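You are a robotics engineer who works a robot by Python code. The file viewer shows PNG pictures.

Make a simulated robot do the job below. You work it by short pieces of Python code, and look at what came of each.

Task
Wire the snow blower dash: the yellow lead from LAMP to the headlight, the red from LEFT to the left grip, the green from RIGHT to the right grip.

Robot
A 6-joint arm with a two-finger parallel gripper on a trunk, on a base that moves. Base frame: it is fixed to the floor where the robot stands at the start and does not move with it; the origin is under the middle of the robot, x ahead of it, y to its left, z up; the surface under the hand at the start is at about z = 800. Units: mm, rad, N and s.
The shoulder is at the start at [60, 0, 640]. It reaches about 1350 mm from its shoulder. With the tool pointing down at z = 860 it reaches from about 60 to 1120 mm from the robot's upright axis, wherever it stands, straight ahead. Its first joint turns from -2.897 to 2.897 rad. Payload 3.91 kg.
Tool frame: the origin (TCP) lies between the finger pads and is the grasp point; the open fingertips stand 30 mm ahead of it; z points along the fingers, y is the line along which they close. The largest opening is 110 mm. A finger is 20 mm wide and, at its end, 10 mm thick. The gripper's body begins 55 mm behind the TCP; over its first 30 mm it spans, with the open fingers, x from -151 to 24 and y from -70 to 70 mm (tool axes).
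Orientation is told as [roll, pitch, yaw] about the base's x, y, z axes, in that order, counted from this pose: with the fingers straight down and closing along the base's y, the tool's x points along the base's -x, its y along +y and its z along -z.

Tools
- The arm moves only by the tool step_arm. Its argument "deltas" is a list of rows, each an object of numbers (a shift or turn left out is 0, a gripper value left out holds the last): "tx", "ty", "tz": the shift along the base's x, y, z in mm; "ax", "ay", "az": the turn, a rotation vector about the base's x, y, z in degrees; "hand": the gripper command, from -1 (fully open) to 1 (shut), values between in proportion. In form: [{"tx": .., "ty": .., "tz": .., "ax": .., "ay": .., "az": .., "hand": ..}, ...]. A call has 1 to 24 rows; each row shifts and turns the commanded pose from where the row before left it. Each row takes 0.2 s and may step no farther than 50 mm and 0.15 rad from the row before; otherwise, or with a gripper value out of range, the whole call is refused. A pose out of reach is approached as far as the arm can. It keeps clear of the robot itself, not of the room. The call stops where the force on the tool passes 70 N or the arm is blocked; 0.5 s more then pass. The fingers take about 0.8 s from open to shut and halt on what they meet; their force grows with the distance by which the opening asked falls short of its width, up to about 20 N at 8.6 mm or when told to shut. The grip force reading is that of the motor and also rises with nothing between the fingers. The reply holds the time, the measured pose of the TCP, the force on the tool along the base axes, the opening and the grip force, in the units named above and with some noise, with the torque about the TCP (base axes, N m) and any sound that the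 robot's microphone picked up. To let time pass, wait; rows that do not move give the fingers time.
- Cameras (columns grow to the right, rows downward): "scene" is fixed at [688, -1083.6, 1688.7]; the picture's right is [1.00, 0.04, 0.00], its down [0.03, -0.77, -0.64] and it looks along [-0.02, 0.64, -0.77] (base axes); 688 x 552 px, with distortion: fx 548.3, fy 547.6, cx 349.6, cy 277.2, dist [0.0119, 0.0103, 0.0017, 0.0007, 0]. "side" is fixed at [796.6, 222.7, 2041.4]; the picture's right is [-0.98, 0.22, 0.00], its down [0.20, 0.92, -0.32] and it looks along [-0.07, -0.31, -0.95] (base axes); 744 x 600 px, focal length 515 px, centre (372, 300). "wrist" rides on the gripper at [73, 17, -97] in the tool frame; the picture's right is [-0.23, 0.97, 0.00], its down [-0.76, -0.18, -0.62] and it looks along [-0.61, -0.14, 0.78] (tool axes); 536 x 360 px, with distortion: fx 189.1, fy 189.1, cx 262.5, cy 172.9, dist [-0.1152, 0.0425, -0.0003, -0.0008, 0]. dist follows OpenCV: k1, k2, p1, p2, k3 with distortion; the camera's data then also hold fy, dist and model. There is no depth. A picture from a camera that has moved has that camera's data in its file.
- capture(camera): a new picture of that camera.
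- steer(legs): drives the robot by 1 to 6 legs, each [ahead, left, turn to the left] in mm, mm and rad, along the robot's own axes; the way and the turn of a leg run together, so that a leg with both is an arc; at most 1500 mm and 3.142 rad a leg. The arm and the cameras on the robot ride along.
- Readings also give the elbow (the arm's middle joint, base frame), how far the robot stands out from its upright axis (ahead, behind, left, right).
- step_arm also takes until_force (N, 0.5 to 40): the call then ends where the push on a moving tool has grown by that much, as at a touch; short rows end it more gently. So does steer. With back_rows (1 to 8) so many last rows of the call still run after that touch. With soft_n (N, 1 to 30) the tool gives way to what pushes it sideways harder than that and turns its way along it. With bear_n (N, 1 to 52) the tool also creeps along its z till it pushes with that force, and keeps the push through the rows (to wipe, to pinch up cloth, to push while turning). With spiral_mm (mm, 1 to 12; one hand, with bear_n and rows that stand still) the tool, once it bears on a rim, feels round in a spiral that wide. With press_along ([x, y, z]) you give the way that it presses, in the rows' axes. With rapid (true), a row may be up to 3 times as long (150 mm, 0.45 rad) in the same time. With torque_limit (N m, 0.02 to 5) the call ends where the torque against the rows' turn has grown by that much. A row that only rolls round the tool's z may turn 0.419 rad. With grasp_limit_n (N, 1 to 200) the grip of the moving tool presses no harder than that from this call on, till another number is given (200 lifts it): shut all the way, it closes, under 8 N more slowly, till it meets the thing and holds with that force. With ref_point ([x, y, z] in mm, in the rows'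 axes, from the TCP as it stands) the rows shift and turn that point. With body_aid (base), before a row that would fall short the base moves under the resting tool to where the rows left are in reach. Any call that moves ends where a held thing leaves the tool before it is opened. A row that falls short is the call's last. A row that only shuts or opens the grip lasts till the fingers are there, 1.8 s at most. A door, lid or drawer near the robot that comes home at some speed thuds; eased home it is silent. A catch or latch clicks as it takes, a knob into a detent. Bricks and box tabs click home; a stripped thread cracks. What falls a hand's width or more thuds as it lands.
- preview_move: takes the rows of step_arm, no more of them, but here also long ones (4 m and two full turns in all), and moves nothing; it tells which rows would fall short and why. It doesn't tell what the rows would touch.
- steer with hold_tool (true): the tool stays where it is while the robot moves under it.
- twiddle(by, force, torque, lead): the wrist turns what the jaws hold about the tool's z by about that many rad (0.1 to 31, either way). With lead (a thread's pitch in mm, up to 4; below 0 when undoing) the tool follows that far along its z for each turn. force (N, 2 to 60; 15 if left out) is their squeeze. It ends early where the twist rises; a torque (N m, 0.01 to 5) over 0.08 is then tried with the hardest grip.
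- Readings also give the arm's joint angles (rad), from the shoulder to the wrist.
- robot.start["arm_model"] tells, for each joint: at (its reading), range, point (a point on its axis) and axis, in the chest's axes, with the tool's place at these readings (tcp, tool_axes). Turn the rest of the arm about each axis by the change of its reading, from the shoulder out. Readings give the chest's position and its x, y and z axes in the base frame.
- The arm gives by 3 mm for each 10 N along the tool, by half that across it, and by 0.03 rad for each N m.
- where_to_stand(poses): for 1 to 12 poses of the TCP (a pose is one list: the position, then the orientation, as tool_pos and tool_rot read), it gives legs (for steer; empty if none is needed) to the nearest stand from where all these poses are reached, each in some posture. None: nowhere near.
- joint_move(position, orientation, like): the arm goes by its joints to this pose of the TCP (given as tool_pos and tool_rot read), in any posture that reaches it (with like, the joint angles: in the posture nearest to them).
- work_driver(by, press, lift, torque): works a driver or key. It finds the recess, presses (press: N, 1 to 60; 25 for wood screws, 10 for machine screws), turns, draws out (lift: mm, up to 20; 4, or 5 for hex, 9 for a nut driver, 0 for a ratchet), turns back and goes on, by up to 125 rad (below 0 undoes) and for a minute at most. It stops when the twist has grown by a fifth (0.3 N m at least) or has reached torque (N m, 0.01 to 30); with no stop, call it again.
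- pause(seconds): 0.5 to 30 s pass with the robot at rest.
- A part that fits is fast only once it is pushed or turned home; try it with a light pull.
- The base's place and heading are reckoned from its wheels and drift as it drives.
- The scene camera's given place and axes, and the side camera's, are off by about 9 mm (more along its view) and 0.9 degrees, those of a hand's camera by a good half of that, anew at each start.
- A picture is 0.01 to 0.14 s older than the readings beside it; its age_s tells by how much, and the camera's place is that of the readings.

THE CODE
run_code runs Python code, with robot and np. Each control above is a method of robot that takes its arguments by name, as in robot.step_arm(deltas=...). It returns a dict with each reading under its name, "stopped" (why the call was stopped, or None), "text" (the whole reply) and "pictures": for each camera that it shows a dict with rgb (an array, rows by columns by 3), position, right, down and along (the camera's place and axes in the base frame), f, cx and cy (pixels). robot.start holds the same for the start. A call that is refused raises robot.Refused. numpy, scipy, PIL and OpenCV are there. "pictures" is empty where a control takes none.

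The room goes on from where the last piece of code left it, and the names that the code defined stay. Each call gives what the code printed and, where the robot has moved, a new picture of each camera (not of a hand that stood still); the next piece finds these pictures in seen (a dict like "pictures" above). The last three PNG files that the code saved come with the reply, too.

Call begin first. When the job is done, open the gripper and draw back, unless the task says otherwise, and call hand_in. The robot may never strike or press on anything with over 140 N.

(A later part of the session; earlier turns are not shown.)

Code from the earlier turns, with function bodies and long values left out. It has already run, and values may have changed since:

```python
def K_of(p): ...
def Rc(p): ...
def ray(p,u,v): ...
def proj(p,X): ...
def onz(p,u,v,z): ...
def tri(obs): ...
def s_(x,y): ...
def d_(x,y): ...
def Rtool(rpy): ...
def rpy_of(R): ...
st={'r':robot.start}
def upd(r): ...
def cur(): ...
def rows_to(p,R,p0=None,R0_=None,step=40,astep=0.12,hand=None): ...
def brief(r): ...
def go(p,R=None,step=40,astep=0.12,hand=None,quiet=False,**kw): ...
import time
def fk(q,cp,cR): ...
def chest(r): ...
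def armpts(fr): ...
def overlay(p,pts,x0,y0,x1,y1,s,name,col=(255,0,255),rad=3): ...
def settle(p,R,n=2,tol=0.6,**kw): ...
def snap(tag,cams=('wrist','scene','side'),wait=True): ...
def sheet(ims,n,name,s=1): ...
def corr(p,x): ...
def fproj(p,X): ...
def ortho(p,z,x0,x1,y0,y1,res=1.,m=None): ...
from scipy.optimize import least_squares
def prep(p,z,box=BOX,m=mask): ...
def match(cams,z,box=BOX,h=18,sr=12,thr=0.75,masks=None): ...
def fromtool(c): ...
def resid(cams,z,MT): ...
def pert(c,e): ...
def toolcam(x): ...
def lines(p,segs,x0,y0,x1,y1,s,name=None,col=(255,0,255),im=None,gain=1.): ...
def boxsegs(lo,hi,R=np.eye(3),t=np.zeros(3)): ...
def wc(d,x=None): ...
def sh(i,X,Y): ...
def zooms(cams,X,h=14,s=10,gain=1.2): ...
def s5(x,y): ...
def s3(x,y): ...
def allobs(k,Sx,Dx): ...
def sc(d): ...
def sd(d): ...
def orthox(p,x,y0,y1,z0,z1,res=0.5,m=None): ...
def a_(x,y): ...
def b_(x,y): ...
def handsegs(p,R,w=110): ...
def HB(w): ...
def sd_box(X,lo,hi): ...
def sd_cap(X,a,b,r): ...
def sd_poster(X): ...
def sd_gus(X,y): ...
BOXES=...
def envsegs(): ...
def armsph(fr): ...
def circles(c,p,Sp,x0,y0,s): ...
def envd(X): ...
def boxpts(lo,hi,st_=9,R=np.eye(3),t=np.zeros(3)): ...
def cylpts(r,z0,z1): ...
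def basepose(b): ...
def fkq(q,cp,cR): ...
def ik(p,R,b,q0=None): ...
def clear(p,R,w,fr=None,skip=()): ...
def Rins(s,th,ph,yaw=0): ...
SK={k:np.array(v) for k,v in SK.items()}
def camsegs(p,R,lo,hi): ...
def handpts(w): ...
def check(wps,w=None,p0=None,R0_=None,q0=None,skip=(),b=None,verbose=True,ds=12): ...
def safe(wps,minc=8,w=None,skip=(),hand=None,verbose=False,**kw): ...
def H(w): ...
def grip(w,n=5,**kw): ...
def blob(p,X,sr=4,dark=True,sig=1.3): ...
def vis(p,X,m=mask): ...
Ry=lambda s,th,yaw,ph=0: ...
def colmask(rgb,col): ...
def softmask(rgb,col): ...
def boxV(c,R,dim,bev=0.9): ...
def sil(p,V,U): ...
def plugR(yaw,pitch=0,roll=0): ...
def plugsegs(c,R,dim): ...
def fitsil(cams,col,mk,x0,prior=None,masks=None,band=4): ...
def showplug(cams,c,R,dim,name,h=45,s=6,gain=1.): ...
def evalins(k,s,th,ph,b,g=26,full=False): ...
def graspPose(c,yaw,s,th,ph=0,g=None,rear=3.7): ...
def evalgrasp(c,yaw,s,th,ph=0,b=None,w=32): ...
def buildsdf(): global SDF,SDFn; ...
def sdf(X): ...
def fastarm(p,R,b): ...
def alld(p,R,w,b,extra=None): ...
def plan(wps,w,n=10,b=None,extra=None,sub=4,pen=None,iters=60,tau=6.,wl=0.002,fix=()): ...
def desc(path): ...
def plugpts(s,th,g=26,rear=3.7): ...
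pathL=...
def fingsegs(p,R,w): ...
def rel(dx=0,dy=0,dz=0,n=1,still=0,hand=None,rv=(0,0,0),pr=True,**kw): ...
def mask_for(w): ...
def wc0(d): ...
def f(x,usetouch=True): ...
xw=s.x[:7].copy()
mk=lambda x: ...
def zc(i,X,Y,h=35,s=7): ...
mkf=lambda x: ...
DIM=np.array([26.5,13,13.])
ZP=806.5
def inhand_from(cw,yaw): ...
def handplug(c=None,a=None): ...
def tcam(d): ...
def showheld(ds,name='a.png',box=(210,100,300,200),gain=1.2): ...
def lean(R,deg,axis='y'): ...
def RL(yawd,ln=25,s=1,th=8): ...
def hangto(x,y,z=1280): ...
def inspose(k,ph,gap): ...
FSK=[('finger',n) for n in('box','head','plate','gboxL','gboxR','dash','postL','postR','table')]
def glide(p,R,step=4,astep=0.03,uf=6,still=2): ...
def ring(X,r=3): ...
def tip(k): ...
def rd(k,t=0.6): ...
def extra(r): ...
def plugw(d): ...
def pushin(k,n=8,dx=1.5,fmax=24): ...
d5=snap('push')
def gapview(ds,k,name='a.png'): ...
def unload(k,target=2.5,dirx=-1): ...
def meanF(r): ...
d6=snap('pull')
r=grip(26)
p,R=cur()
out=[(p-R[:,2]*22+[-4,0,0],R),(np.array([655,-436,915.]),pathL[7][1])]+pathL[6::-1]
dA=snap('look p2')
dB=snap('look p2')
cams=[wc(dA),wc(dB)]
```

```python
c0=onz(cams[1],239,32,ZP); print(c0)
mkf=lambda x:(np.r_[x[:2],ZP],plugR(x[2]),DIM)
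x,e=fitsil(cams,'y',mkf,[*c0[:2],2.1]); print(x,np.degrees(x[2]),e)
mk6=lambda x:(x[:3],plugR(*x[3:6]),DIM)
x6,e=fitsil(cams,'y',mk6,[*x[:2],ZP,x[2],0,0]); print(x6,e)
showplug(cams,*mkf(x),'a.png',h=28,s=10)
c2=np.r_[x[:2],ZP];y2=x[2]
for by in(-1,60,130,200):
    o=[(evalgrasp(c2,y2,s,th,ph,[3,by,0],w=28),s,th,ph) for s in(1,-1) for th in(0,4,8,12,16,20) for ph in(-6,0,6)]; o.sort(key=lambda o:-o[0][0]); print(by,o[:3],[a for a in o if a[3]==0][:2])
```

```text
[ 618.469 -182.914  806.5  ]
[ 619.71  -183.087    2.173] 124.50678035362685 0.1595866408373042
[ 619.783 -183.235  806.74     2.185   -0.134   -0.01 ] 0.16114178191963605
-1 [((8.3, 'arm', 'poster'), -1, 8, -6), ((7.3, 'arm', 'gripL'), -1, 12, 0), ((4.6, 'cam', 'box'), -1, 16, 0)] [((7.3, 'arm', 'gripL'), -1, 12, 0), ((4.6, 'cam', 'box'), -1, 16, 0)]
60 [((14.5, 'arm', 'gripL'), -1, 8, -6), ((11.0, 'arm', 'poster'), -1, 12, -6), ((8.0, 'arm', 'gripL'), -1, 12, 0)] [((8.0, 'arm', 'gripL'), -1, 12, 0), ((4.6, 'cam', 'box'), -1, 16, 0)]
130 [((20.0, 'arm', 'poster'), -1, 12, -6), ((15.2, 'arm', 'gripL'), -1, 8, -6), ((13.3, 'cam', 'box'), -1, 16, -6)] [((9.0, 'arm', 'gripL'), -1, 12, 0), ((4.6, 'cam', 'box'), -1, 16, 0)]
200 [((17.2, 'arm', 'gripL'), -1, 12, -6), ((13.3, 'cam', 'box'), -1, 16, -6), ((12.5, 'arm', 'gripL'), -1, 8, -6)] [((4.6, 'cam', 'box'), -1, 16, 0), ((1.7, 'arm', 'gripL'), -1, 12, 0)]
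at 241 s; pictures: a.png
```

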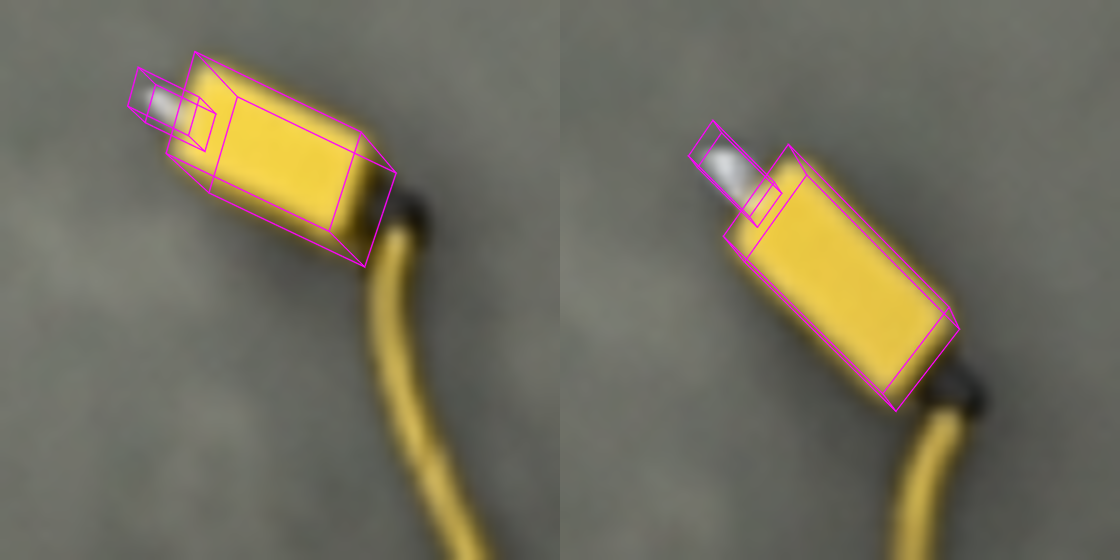

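```python
def bestgrasp(c,yaw,s,b,w=32,dyaw=12,dph=5,dlat=4,thr=(3,22)):
    def mkp(v):
        yw=yaw+np.radians(v[0]); lat=np.array([-np.sin(yw),np.cos(yw),0]); return graspPose(np.array(c)+lat*v[3],yw,s,v[1],v[2])
    def cost(v):
        p,R=mkp(v); d=alld(p,R,w,b); return -np.sort(d)[:3].mean()+0.08*abs(v[0])+0.3*abs(v[2])+0.2*abs(v[3])
    from scipy.optimize import differential_evolution
    r=differential_evolution(cost,[(-dyaw,dyaw),thr,(-dph,dph),(-dlat,dlat)],popsize=10,maxiter=25,seed=0,polish=False)
    p,R=mkp(r.x); q,ok,fr=ik(p,R,b); return r.x.round(1),clear(p,R,w,fr,skip=[('finger','table')])[:3],q.round(2),ok
for by in(-1,110):
    for s in(-1,1): print(by,s,bestgrasp(c2,y2,s,[3,by,0]))
```

```text
-1 -1 (array([-6.7, 14.9,  1.9, -0. ]), [(16.2, 'arm', 'poster'), (17.0, 'cam', 'box'), (17.2, 'arm', 'gripL')], array([ 0.38,  0.14,  0.  ,  1.87,  0.15,  1.35, -2.48]), np.True_)
-1 1 (array([-10.9,  13.2,  -0.3,  -0.2]), [(-11.2, 'copper', 'box'), (-8.3, 'copper', 'dash'), (10.8, 'arm', 'poster')], array([0.38, 0.12, 0.  , 1.9 , 0.17, 1.3 , 0.71]), np.True_)
110 -1 (array([-7.3, 14.5, -1. ,  1.4]), [(24.0, 'arm', 'poster'), (24.5, 'arm', 'gripL'), (24.5, 'body', 'dash')], array([ 0.54,  0.2 ,  0.  ,  1.79,  0.15,  1.36, -2.64]), np.True_)
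110 1 (array([-10.9,  13.1,   0.1,   0. ]), [(-11.2, 'copper', 'box'), (-8.4, 'copper', 'dash'), (18.4, 'arm', 'gripL')], array([0.53, 0.19, 0.  , 1.8 , 0.13, 1.34, 0.58]), np.True_)
at 241 s; pictures: none, as the robot has not moved
```

```python
yg=y2-np.radians(6.7)
pg,Rg=graspPose(c2,yg,-1,15,1.5)
top=(np.array([615,-255,1110.]),Rins(-1,12,0,yg))
t0=time.time()
pathG=plan([top,(pg+[5,-25,140],Rg),(pg+[0,0,16],Rg)],32,n=5,iters=40); print(time.time()-t0); desc(pathG)
up=[([625,-300,1120],Rtool([0,0,-1.57])),([620,-280,1120],Rtool([0,0,0])),([620,-260,1120],Rtool([0,0,1.2])),top]
check(up+pathG[1:]+[(pg,Rg)],w=32,skip=[('finger','table')])
```

```text
9.367245197296143
[ 615. -255. 1110.] [  0. -12. 118.]
[ 614. -263. 1058.] [ -1. -18. 120.]
[ 615. -273.  997.] [ -1. -22. 120.]
[ 618. -281.  934.] [ -1. -20. 123.]
[ 619. -260.  880.] [ -1. -12. 130.]
[ 625. -192.  849.] [  2. -15. 117.]
leg 0 [ 625. -300. 1120.] (40.5, 'body', 'head', np.float64(0.08)) q [ 0.49  0.09  0.    1.38 -0.    1.67  1.08]
leg 1 [ 620. -280. 1120.] (95.8, 'finger', 'poster', np.float64(0.3)) q [ 0.46  0.07  0.    1.41 -0.    1.66 -0.46]
leg 2 [ 620. -260. 1120.] (92.3, 'finger', 'poster', np.float64(0.95)) q [ 0.43  0.05  0.    1.43 -0.    1.66 -1.63]
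leg 3 [ 615. -255. 1110.] (83.2, 'finger', 'poster', np.float64(1.0)) q [ 0.47  0.1   0.    1.41  0.12  1.81 -2.51]
leg 4 [ 614. -263. 1058.] (75.0, 'body', 'poster', np.float64(1.0)) q [ 0.5   0.12  0.    1.48  0.18  1.8  -2.57]
leg 5 [ 615. -273.  997.] (41.7, 'copper', 'poster', np.float64(1.0)) q [ 0.52  0.15  0.    1.57  0.2   1.75 -2.62]
leg 6 [ 618. -281.  934.] (25.7, 'copper', 'gripL', np.float64(0.67)) q [ 0.52  0.17  0.    1.66  0.17  1.62 -2.69]
leg 7 [ 619. -260.  880.] (22.1, 'copper', 'gripL', np.float64(0.8)) q [ 0.46  0.13  0.    1.79  0.09  1.41 -2.75]
leg 8 [ 625. -192.  849.] (14.1, 'copper', 'gripL', np.float64(0.29)) q [ 0.38  0.13  0.    1.86  0.15  1.38 -2.48]
leg 9 [ 625. -192.  833.] (14.9, 'arm', 'poster', np.float64(1.0)) q [ 0.38  0.14  0.    1.88  0.15  1.35 -2.48]
at 241 s; pictures: none, as the robot has not moved
```

```python
def preview(wps):
    p0,R0_=cur(); rows=[]
    for p,R in wps: rows+=rows_to(p,R,p0,R0_,step=1e4,astep=1.5); p0,R0_=np.array(p,float),R
    r=robot.preview_move(deltas=rows[:24]); print(r['text'])
preview(up+pathG[1:]+[(pg,Rg)])
grip(32)
safe(up,step=35)
safe(pathG[1:],step=14,astep=0.05,skip=[('finger','table')])
d=snap('pregrasp'); c=wc(d)
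x,e=fitsil([c],'y',mkf,[*c2[:2],y2],masks=[mask_for(32)]); print(x,np.degrees(x[2]),e)
p,R=cur(); lines(c,plugsegs(*mkf(x))+fingsegs(p,R,32),180,70,340,220,6,'a.png',gain=1.2);
```

```text
every row is in reach
t 242.5 pos [626.4, -301.6, 983.3] rot [-0.007, 0.211, -1.575] F [0.2, 0.6, -0.1] T [0.02, -0.01, -0.01] w 31.9 gf 0.1 stop None {}
min clearance (40.0, 'body', 'head', np.float64(0.08))
t 251.6 pos [617.3, -257.5, 1109.5] rot [-0.002, -0.212, 2.061] F [0.1, 0.8, 0.5] T [-0.02, -0.02, 0.0] w 31.9 gf 0.1 stop None {}
min clearance (14.1, 'copper', 'gripL', np.float64(0.29))
t 258.7 pos [622.9, -193.0, 848.5] rot [0.028, -0.263, 2.057] F [0.8, -0.2, 1.0] T [-0.02, 0.04, 0.01] w 31.9 gf 0.0 stop None {}
[ 619.448 -182.275    2.156] 123.52070387611278 0.2823880042692956
at 259 s; pictures: scene, wrist, side, a.png
```

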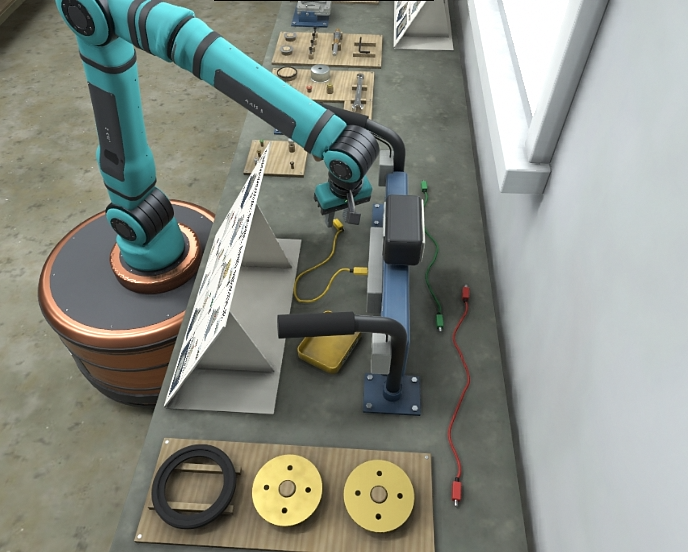

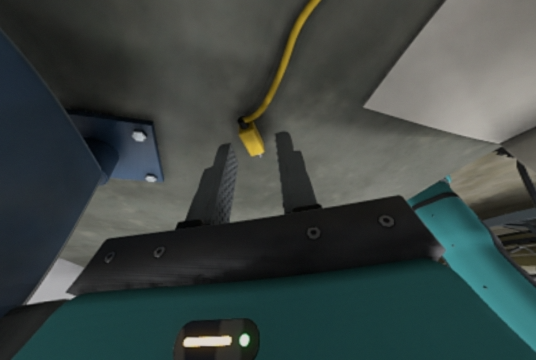

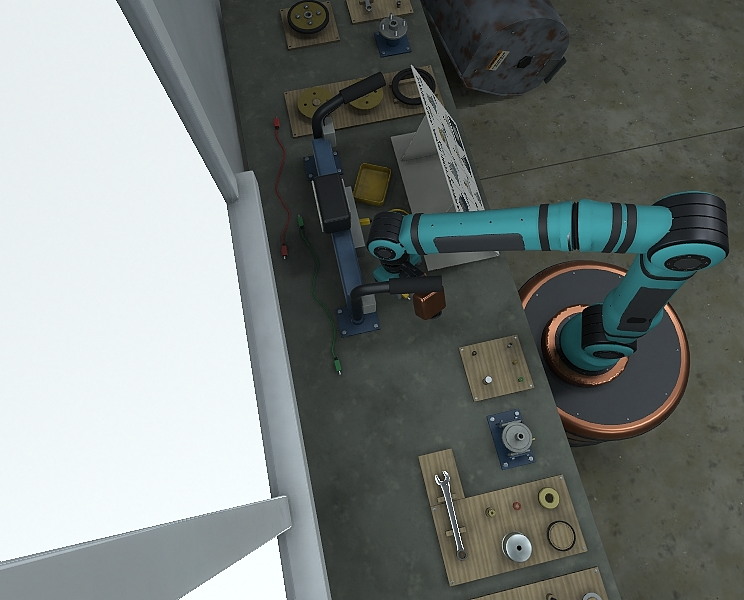

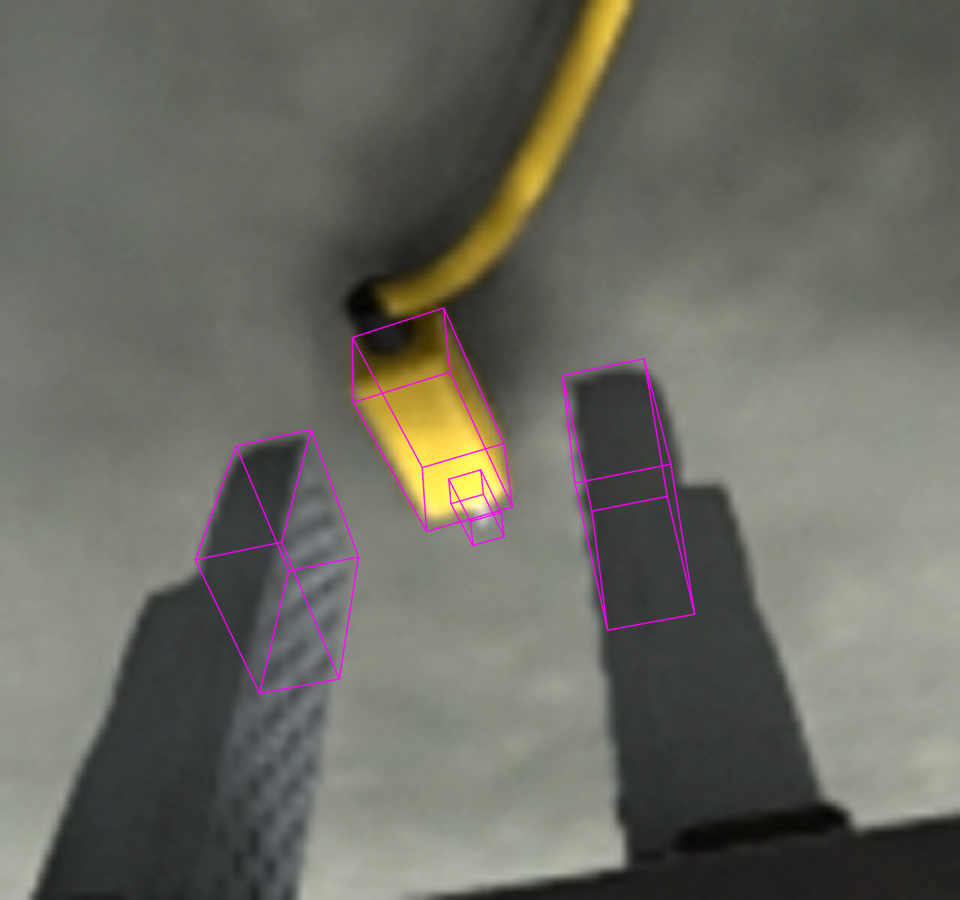

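```python
def touchdown(pg,Rg,uf=3):
    p,R=cur(); dd=pg+[0,0,3.5]-p
    rel(*dd,n=int(max(2,np.linalg.norm(dd)/4)),still=2,pr=False,until_force=6)
    r=rel(dz=-8,n=10,until_force=uf,pr=False); r2=upd(robot.pause(seconds=0.5)); p,R=cur(); w=r2['gripper_width']
    tipz=min((p+R@[a,b,30])[2] for a in(-10,10) for b in(-w/2-10,w/2+10)); print('touch',bool(r['stopped']),'F',meanF(r2),'tip z',round(tipz,2),p)
    return meanF(r2)
F=touchdown(pg,Rg)
dT2=snap('touch',cams=('wrist',),wait=False)
rel(dz=0.3*max(F[2],0)+1.0,still=2)
r=grip(0,n=7); extra(r)
dG=snap('held'); c=wc(dG); p,R=cur()
lines(c,fingsegs(p,R,12.5),200,90,310,200,8,'a.png',gain=1.3);
```

```text
touch True F [-0.03 -1.32  1.34] tip z 798.86 [ 625.7 -191.5  831.1]
t 263.7 pos [625.4, -190.5, 833.3] rot [0.026, -0.263, 2.058] F [0.9, -0.2, -0.5] T [0.0, 0.03, 0.03] w 32.2 gf 0.1 stop None {}
t 265.7 pos [627.2, -190.5, 833.5] rot [0.026, -0.265, 2.058] F [0.1, 0.2, -0.2] T [-0.02, 0.02, 0.0] w 12.1 gf 20.0 stop None {}
  >> ['mean force: [0.08, -0.32, 0.21]']
at 266 s; pictures: scene, wrist, side, a.png
```

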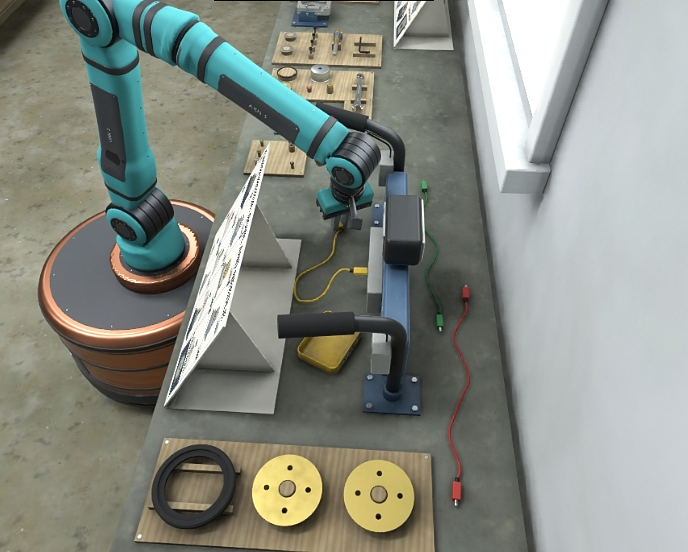

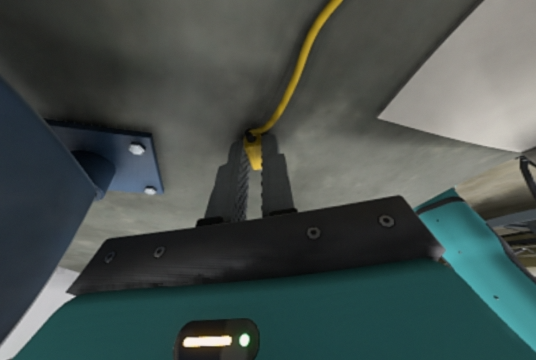

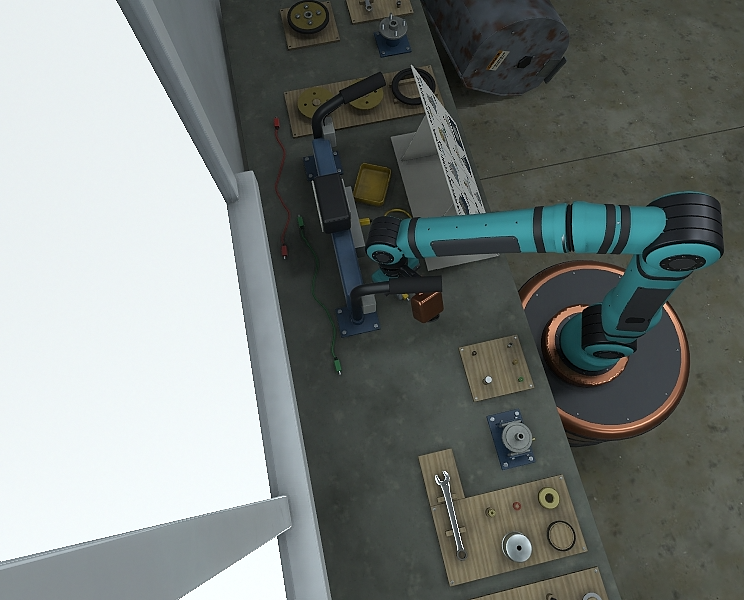

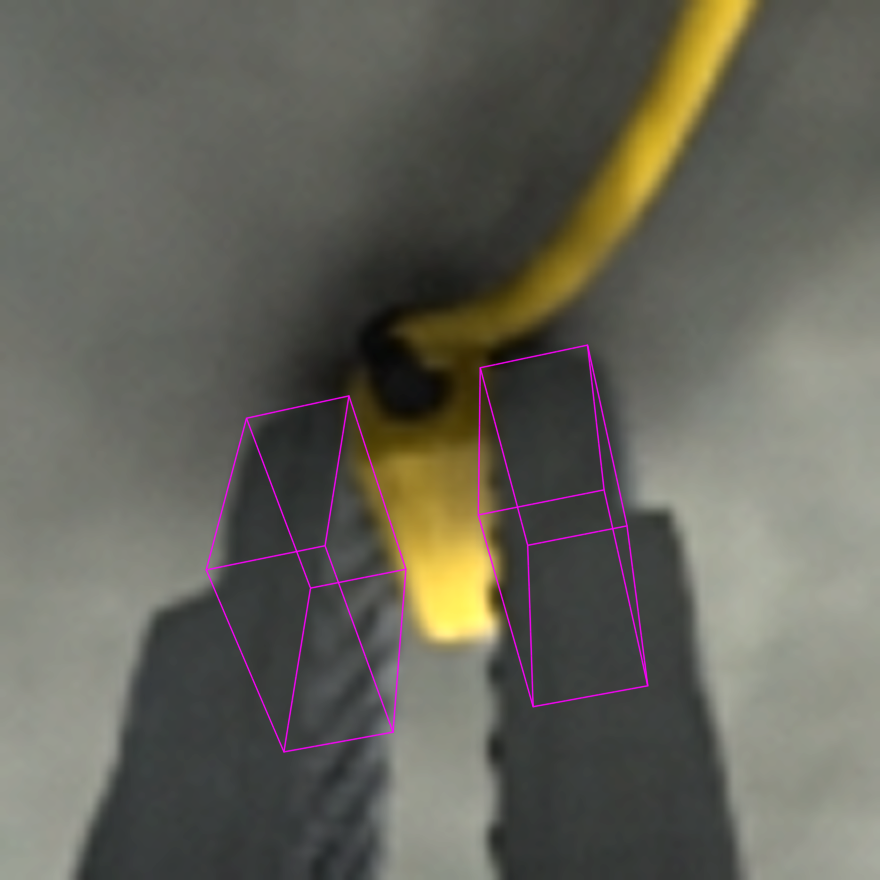

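```python
def inhand(d,gap,edges):
    """edges: list of (u,v,offset along the axis of that top edge)"""
    R=Rtool(d['r']['tool_rot']); up=R.T@[0,0,1.]; tc=tcam(d)
    low=min(np.array([a,b,30.])@up for a in(-10,10) for b in(-26,26))
    u2=up*[1,0,1]; u2/=np.linalg.norm(u2); a=np.array([-u2[2],0,u2[0]]); a=a if a[0]*d['s']>0 else -a
    hc=low-gap+6.5; al=[]
    for u,v,o in edges:
        o0,r=ray(tc,u,v); X=o0+r*((hc+6.5-o0@u2)/(r@u2)); al.append(X@a-o); print('edge at y',X[1].round(1),'along',al[-1].round(2))
    return a*np.mean(al)+u2*hc,a
dG['s']=-1
HC,HA=inhand(dG,1.3,[(200+425/8-.44,90+452/8-.44,-13.25+.4),(200+460/8-.44,90+641/8-.44,13.25-.4)]); print(HC,HA,np.degrees(np.arcsin(HA[2])))
showheld([dG],box=(205,110,305,200))
pre,Rp=inspose('HEAD',0,14)
def heldpts():
    c,R,_=handplug(); return np.vstack([boxpts([-22,-6.5,-6.5],[13.3,6.5,6.5],6),boxpts([13.3,-2.5,-2.5],[23.3,2.5,2.5],5)])@R.T+c
p,R=cur()
t0=time.time()
pathH=plan([(p+[0,0,14],R),pathG[4],pathG[3],([620,-300,1000],Rins(-1,15,0,1.6)),([630,-350,1020],Rins(-1,15,0,0.7)),(pre,Rp)],13,n=8,extra=heldpts(),iters=40); print(time.time()-t0); desc(pathH)
check(pathH+[inspose('HEAD',0,-10)],skip=[('finger','table')])
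print([round(np.linalg.norm(p+R@(HC-21*HA)-(SK['LAMP']-[35,0,0]))) for p,R in pathH])
```

```text
edge at y 0.6 along 8.92
edge at y -2.8 along 9.92
[-2.016 -0.    28.539] [-0.965 -0.     0.262] 15.188277909194634
18.603249311447144
[ 627. -190.  848.] [  1. -15. 118.]
[ 621. -243.  865.] [  5.  -1. 110.]
[ 618. -300.  886.] [  2.  -3. 100.]
[ 616. -322.  910.] [-1. -7. 86.]
[ 617. -330.  935.] [-2. -9. 71.]
[ 629. -337.  961.] [ -3. -11.  55.]
[ 647. -347.  984.] [ -1. -10.  37.]
[ 653. -359.  997.] [ -0. -11.  19.]
[ 669. -373. 1007.] [  0. -15.  -0.]
leg 0 [ 627. -190.  848.] (16.0, 'body', 'dash', np.float64(0.5)) q [ 0.37  0.13  0.    1.86  0.15  1.38 -2.48]
leg 1 [ 621. -243.  865.] (18.2, 'body', 'dash', np.float64(0.2)) q [ 0.39  0.1   0.    1.85 -0.05  1.28 -2.3 ]
leg 2 [ 618. -300.  886.] (20.2, 'arm', 'poster', np.float64(0.33)) q [ 0.5   0.11  0.    1.79  0.01  1.3  -2.24]
leg 3 [ 616. -322.  910.] (21.9, 'copper', 'gripL', np.float64(0.2)) q [ 0.56  0.12  0.    1.74  0.12  1.33 -2.09]
leg 4 [ 617. -330.  935.] (38.6, 'body', 'plate', np.float64(0.6)) q [ 0.59  0.1   0.    1.72  0.17  1.33 -1.86]
leg 5 [ 629. -337.  961.] (32.7, 'body', 'plate', np.float64(1.0)) q [ 0.59  0.1   0.    1.67  0.19  1.33 -1.59]
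leg 6 [ 647. -347.  984.] (29.5, 'copper', 'head', np.float64(0.5)) q [ 0.58  0.12  0.    1.6   0.17  1.35 -1.27]
leg 7 [ 653. -359.  997.] (33.6, 'cam', 'poster', np.float64(0.17)) q [ 0.59  0.13  0.    1.57  0.15  1.32 -0.94]
leg 8 [ 669. -373. 1007.] (28.8, 'finger', 'plate', np.float64(1.0)) q [ 0.59  0.13  0.    1.56  0.15  1.24 -0.62]
leg 9 [ 693. -373. 1007.] (4.8, 'finger', 'plate', np.float64(1.0)) q [ 0.57  0.16  0.    1.52  0.15  1.24 -0.6 ]
[181, 120, 69, 58, 67, 79, 93, 104, 111]
at 266 s; pictures: a.png
```

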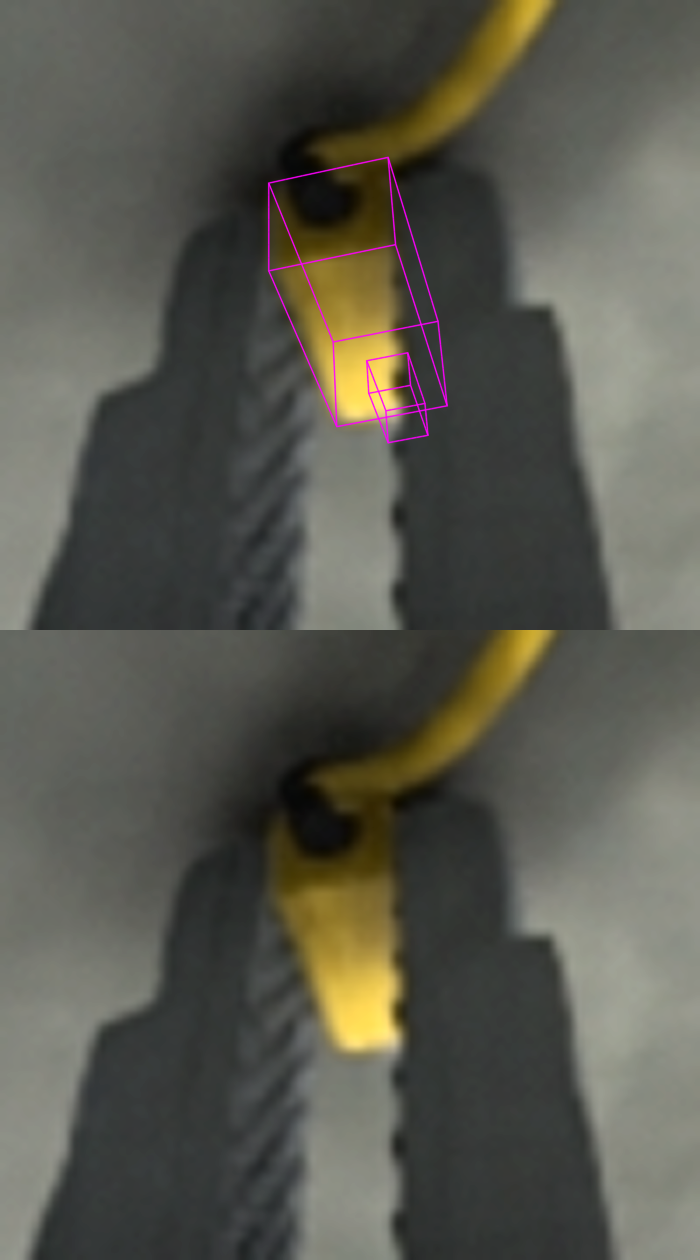

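```python
safe(pathH[:5],step=10,astep=0.05,skip=[('finger','table')])
d1=snap('carry')
safe(pathH[5:],step=10,astep=0.05)
d3=snap('pre HEAD'); c=wc(d3)
b=blob(c,SK['HEAD'],4); print(b,fproj(c,SK['HEAD']),tip('HEAD'))
lines(c,ring(SK['HEAD'])+boxsegs(*BOXES['plate'])+plugw(d3),170,80,350,220,6,'a.png',gain=1.3)
sheet([d1['scene']['rgb'][130:400,240:440],d3['scene']['rgb'][130:400,240:440]],2,'b.png',3.5)
showheld([dG,d3],'c.png',box=(205,110,305,200))
```

```text
min clearance (16.0, 'body', 'dash', np.float64(0.5))
t 274.0 pos [616.8, -329.4, 935.2] rot [-0.048, -0.164, 1.24] F [0.1, 1.6, 0.6] T [-0.01, 0.01, -0.01] w 12.0 gf 20.3 stop None {}
min clearance (28.8, 'finger', 'plate', np.float64(1.0))
t 282.0 pos [668.4, -373.5, 1007.6] rot [-0.004, -0.264, -0.001] F [0.2, 0.0, -0.3] T [-0.02, -0.01, 0.02] w 12.0 gf 20.3 stop None {}
(np.float64(268.3256924645917), np.float64(178.41833774395255), 0.06402330100536346) [266.683 178.706] [-14.58  -0.43   0.83]
at 283 s; pictures: scene, wrist, side, a.png, b.png, c.png
```

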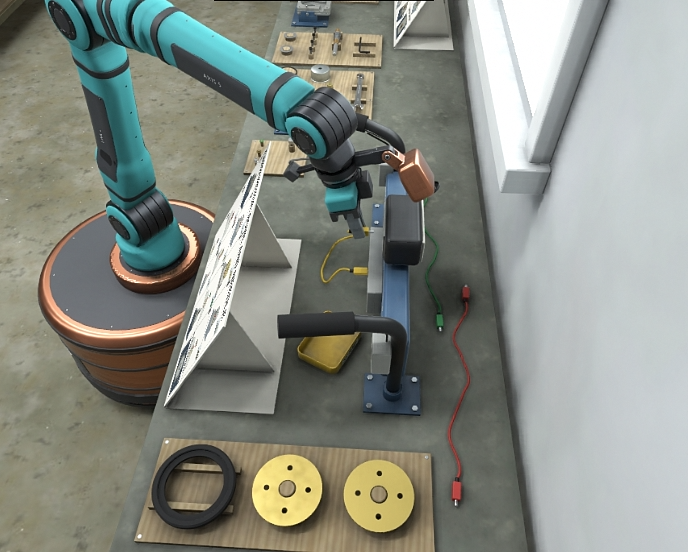

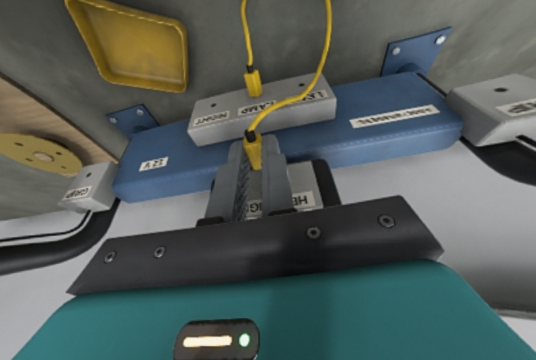

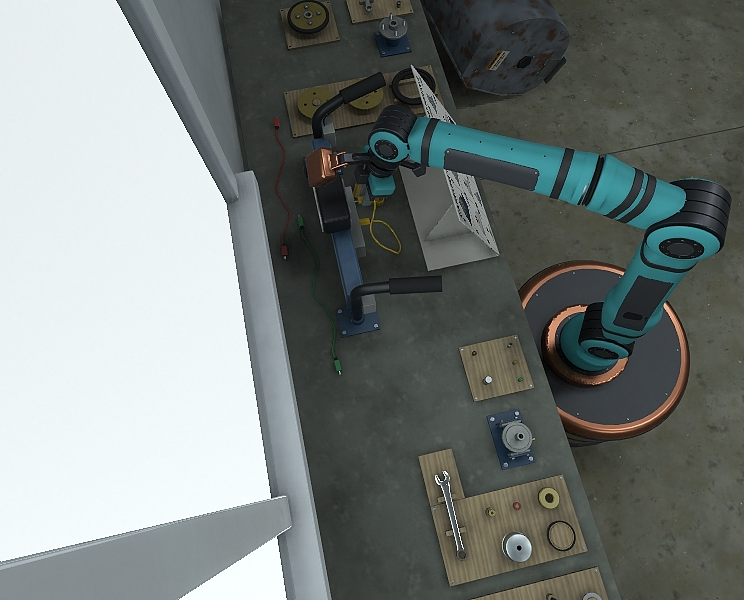

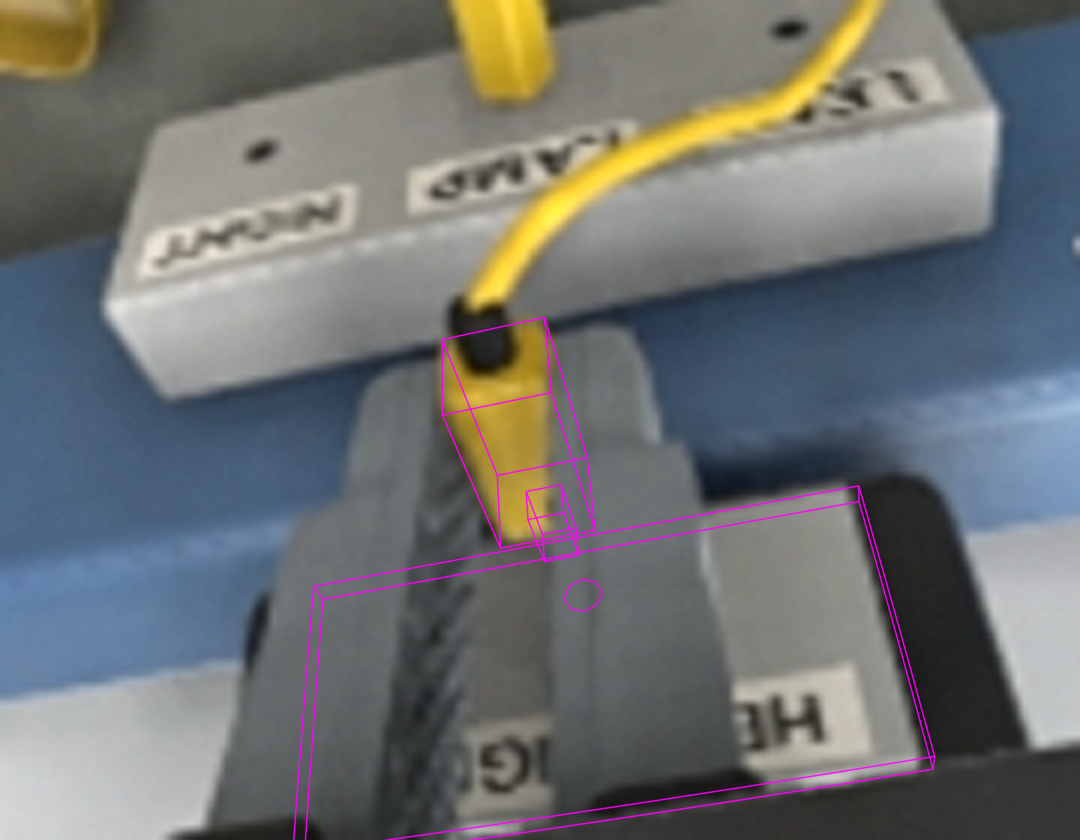

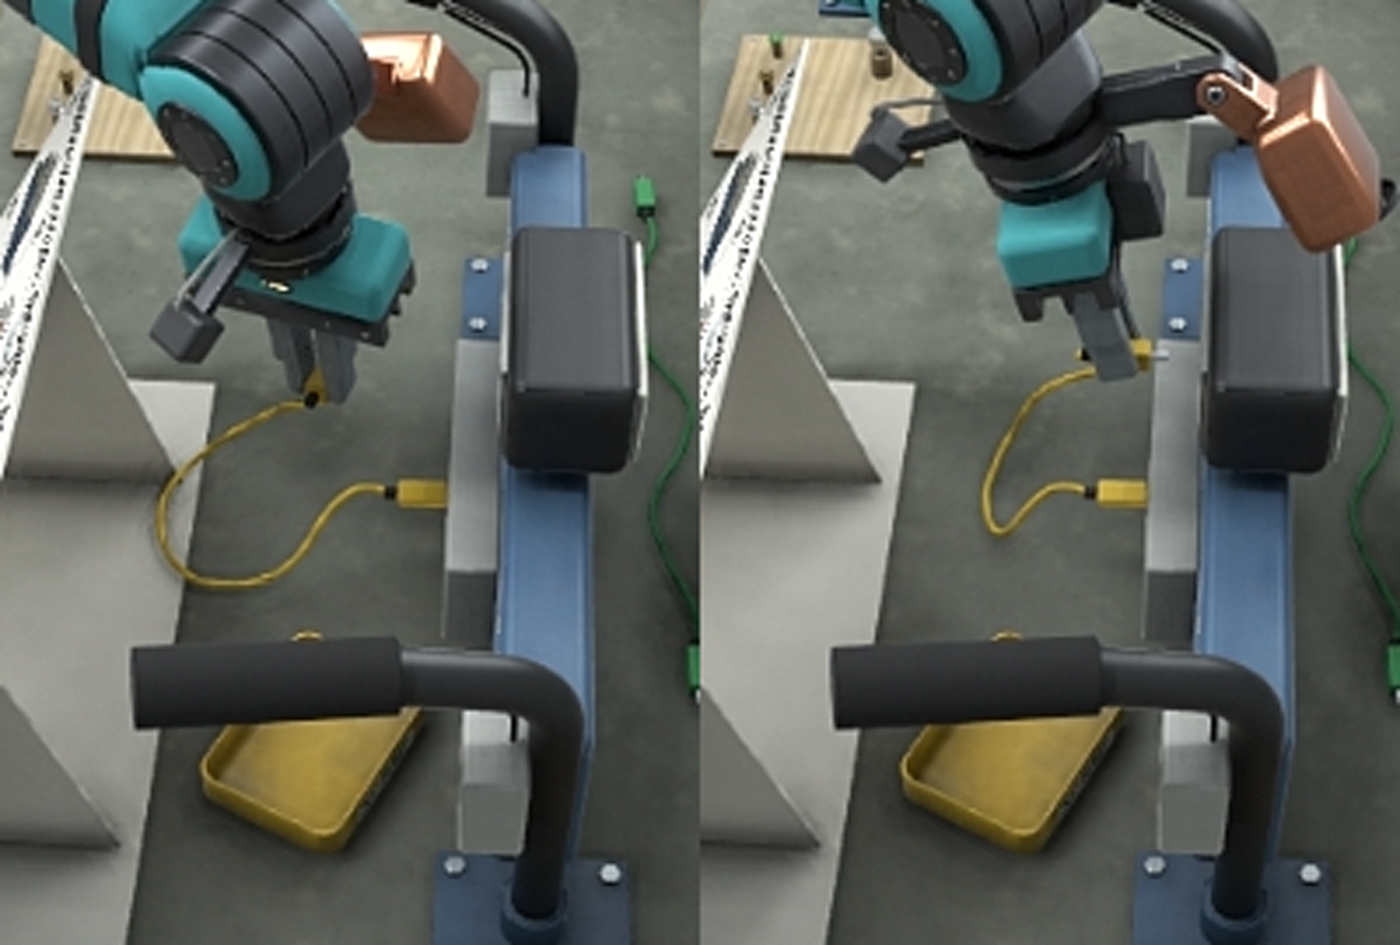

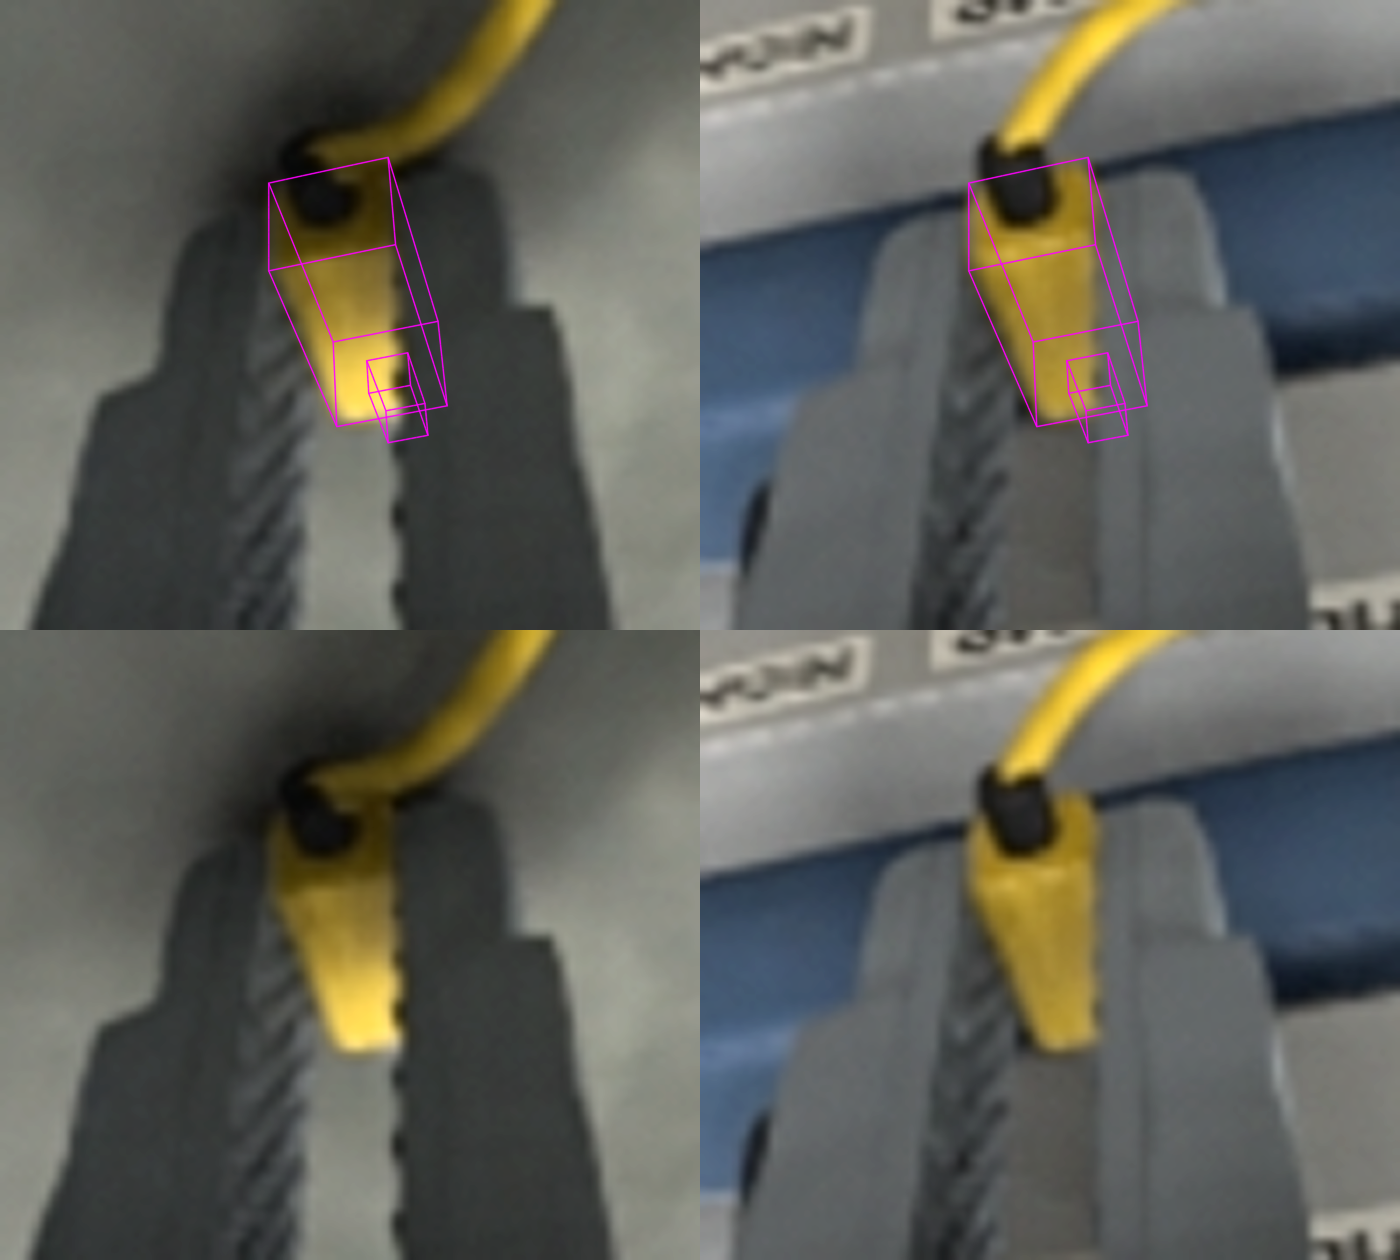

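```python
def locate(d,keys,sig=(1,1,1,.0015,.0015,.0015),sr=3,c=None,pr=True):
    c=wc(d) if c is None else c; m=mask_for(d['r']['gripper_width']); ob=[]
    for k in keys:
        if vis(c,SK[k],m):
            b=blob(c,SK[k],sr)
            if b and b[2]>0.13: ob.append((k,b[0],b[1]))
    f=lambda e:np.r_[np.concatenate([(fproj(pert(c,e),SK[k])-[u,v])/0.15 for k,u,v in ob]),e/np.array(sig)]
    s=least_squares(f,np.zeros(6),loss='soft_l1',x_scale=[1,1,1,.002,.002,.002]); cc=pert(c,s.x); tc=toolcam(xw)
    Rw=Rc(cc).T@Rc(tc); pw=cc['position']-Rw@tc['position']
    if pr: print([o[0] for o in ob],'res',(s.fun[:-6]*.15).round(2),'e',s.x*[1,1,1,1e3,1e3,1e3],'tool',pw.round(2),'read',d['r']['tool_pos'])
    return pw,Rw,cc
pw,Rw,cc=locate(d3,['LEFT','RIGHT','GL','GR']); t=pw+Rw@(HC+HA*23.25)-SK['HEAD']; print(t,Rw@HA)
rel(dx=9,dy=-t[1],dz=-t[2]+0.4,n=3,still=3)
d3=snap('pre HEAD'); pw,Rw,cc=locate(d3,['LEFT','RIGHT','GL','GR']); t=pw+Rw@(HC+HA*23.25)-SK['HEAD']; print(t,Rw@HA)
def enter(k,t,depth=3.5,uf=4):
    r=rel(dx=depth-t[0],dy=-t[1],dz=-t[2]+0.3,n=max(4,int((depth-t[0])/0.8)),until_force=uf,pr=False); extra(r); r=rd(k); extra(r); return r
enter('HEAD',t);
```

```text
['LEFT', 'RIGHT', 'GL', 'GR'] res [ 0.04 -0.01  0.   -0.03 -0.01  0.02 -0.01 -0.01] e [-0.614  0.923 -0.665  0.756  0.513 -1.323] tool [ 667.48 -372.82 1006.58] read [668.4, -373.5, 1007.6]
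[-15.5     0.206  -0.191] [ 1.    -0.004 -0.   ]
t 283.8 pos [677.3, -372.0, 1007.0] rot [-0.006, -0.265, 0.0] F [0.6, 0.4, -0.2] T [0.0, 0.02, -0.01] w 12.0 gf 20.3 stop None {}
['LEFT', 'RIGHT', 'GL', 'GR'] res [ 0.02 -0.03 -0.06  0.03  0.01  0.03  0.01 -0.03] e [-0.275 -0.467  0.578  0.757  0.088 -0.524] tool [ 676.68 -372.53 1007.78] read [677.3, -372.0, 1006.9]
[-6.319  0.551  0.99 ] [ 1.    -0.003 -0.001]
  tip [ 2.19 -0.06 -0.6 ] F [-4.3, -0.8, 1.2] T [0.02, 0.05, -0.02] w 12.0
  >> ['mean force: [-4.35, -0.86, 1.14]']
at 288 s; pictures: scene, wrist, side
```

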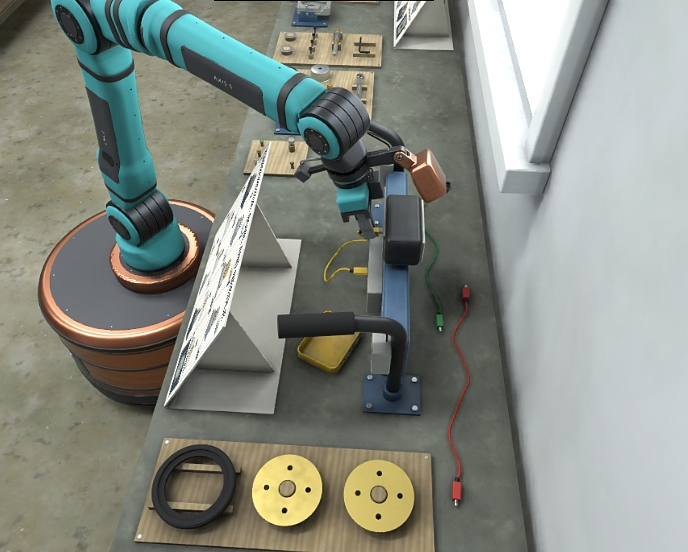

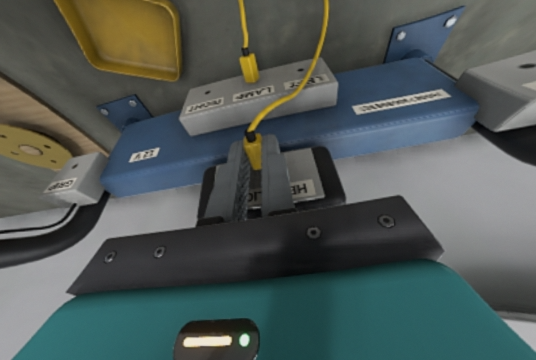

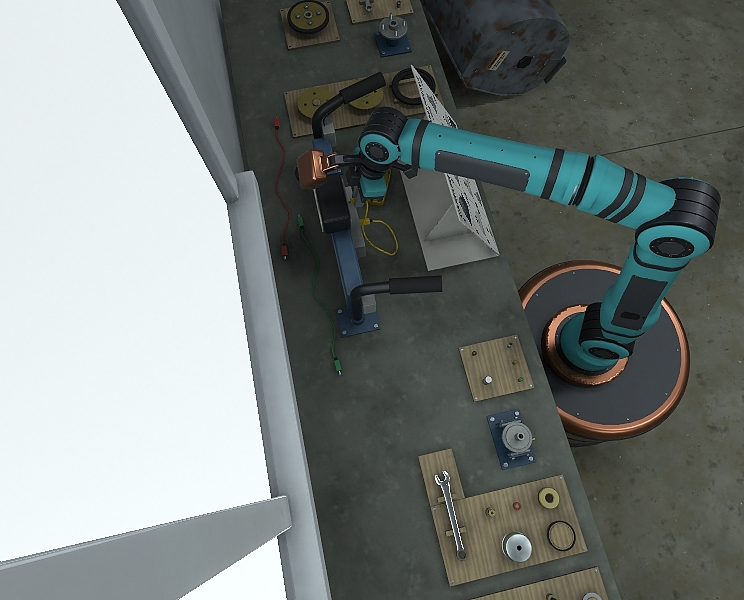

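```python
def truetip(k,keys):
    d=snap('ins '+k); pw,Rw,cc=locate(d,keys,pr=False); t=pw+Rw@(HC+HA*23.25)-SK[k]; print('true tip',t.round(2),'F',meanF(st['r'])); return d,t
d4,t=truetip('HEAD',['LEFT','RIGHT','GL','GR'])
r=rel(dx=1.5,dy=-0.2,dz=0.3,n=2,still=3,pr=False); extra(r)
d5,t=truetip('HEAD',['LEFT','RIGHT','GL','GR'])
gapview([d3,d5],'HEAD'); showheld([dG,d5],'c.png',box=(205,110,305,200))
```

```text
true tip [ 2.62  0.02 -0.13] F [-4.17 -0.68  1.19]
  >> ['mean force: [-5.14, 2.38, 0.19]']
true tip [3.57 0.06 0.12] F [-4.76  2.16 -0.19]
at 290 s; pictures: scene, wrist, side, a.png, c.png
```

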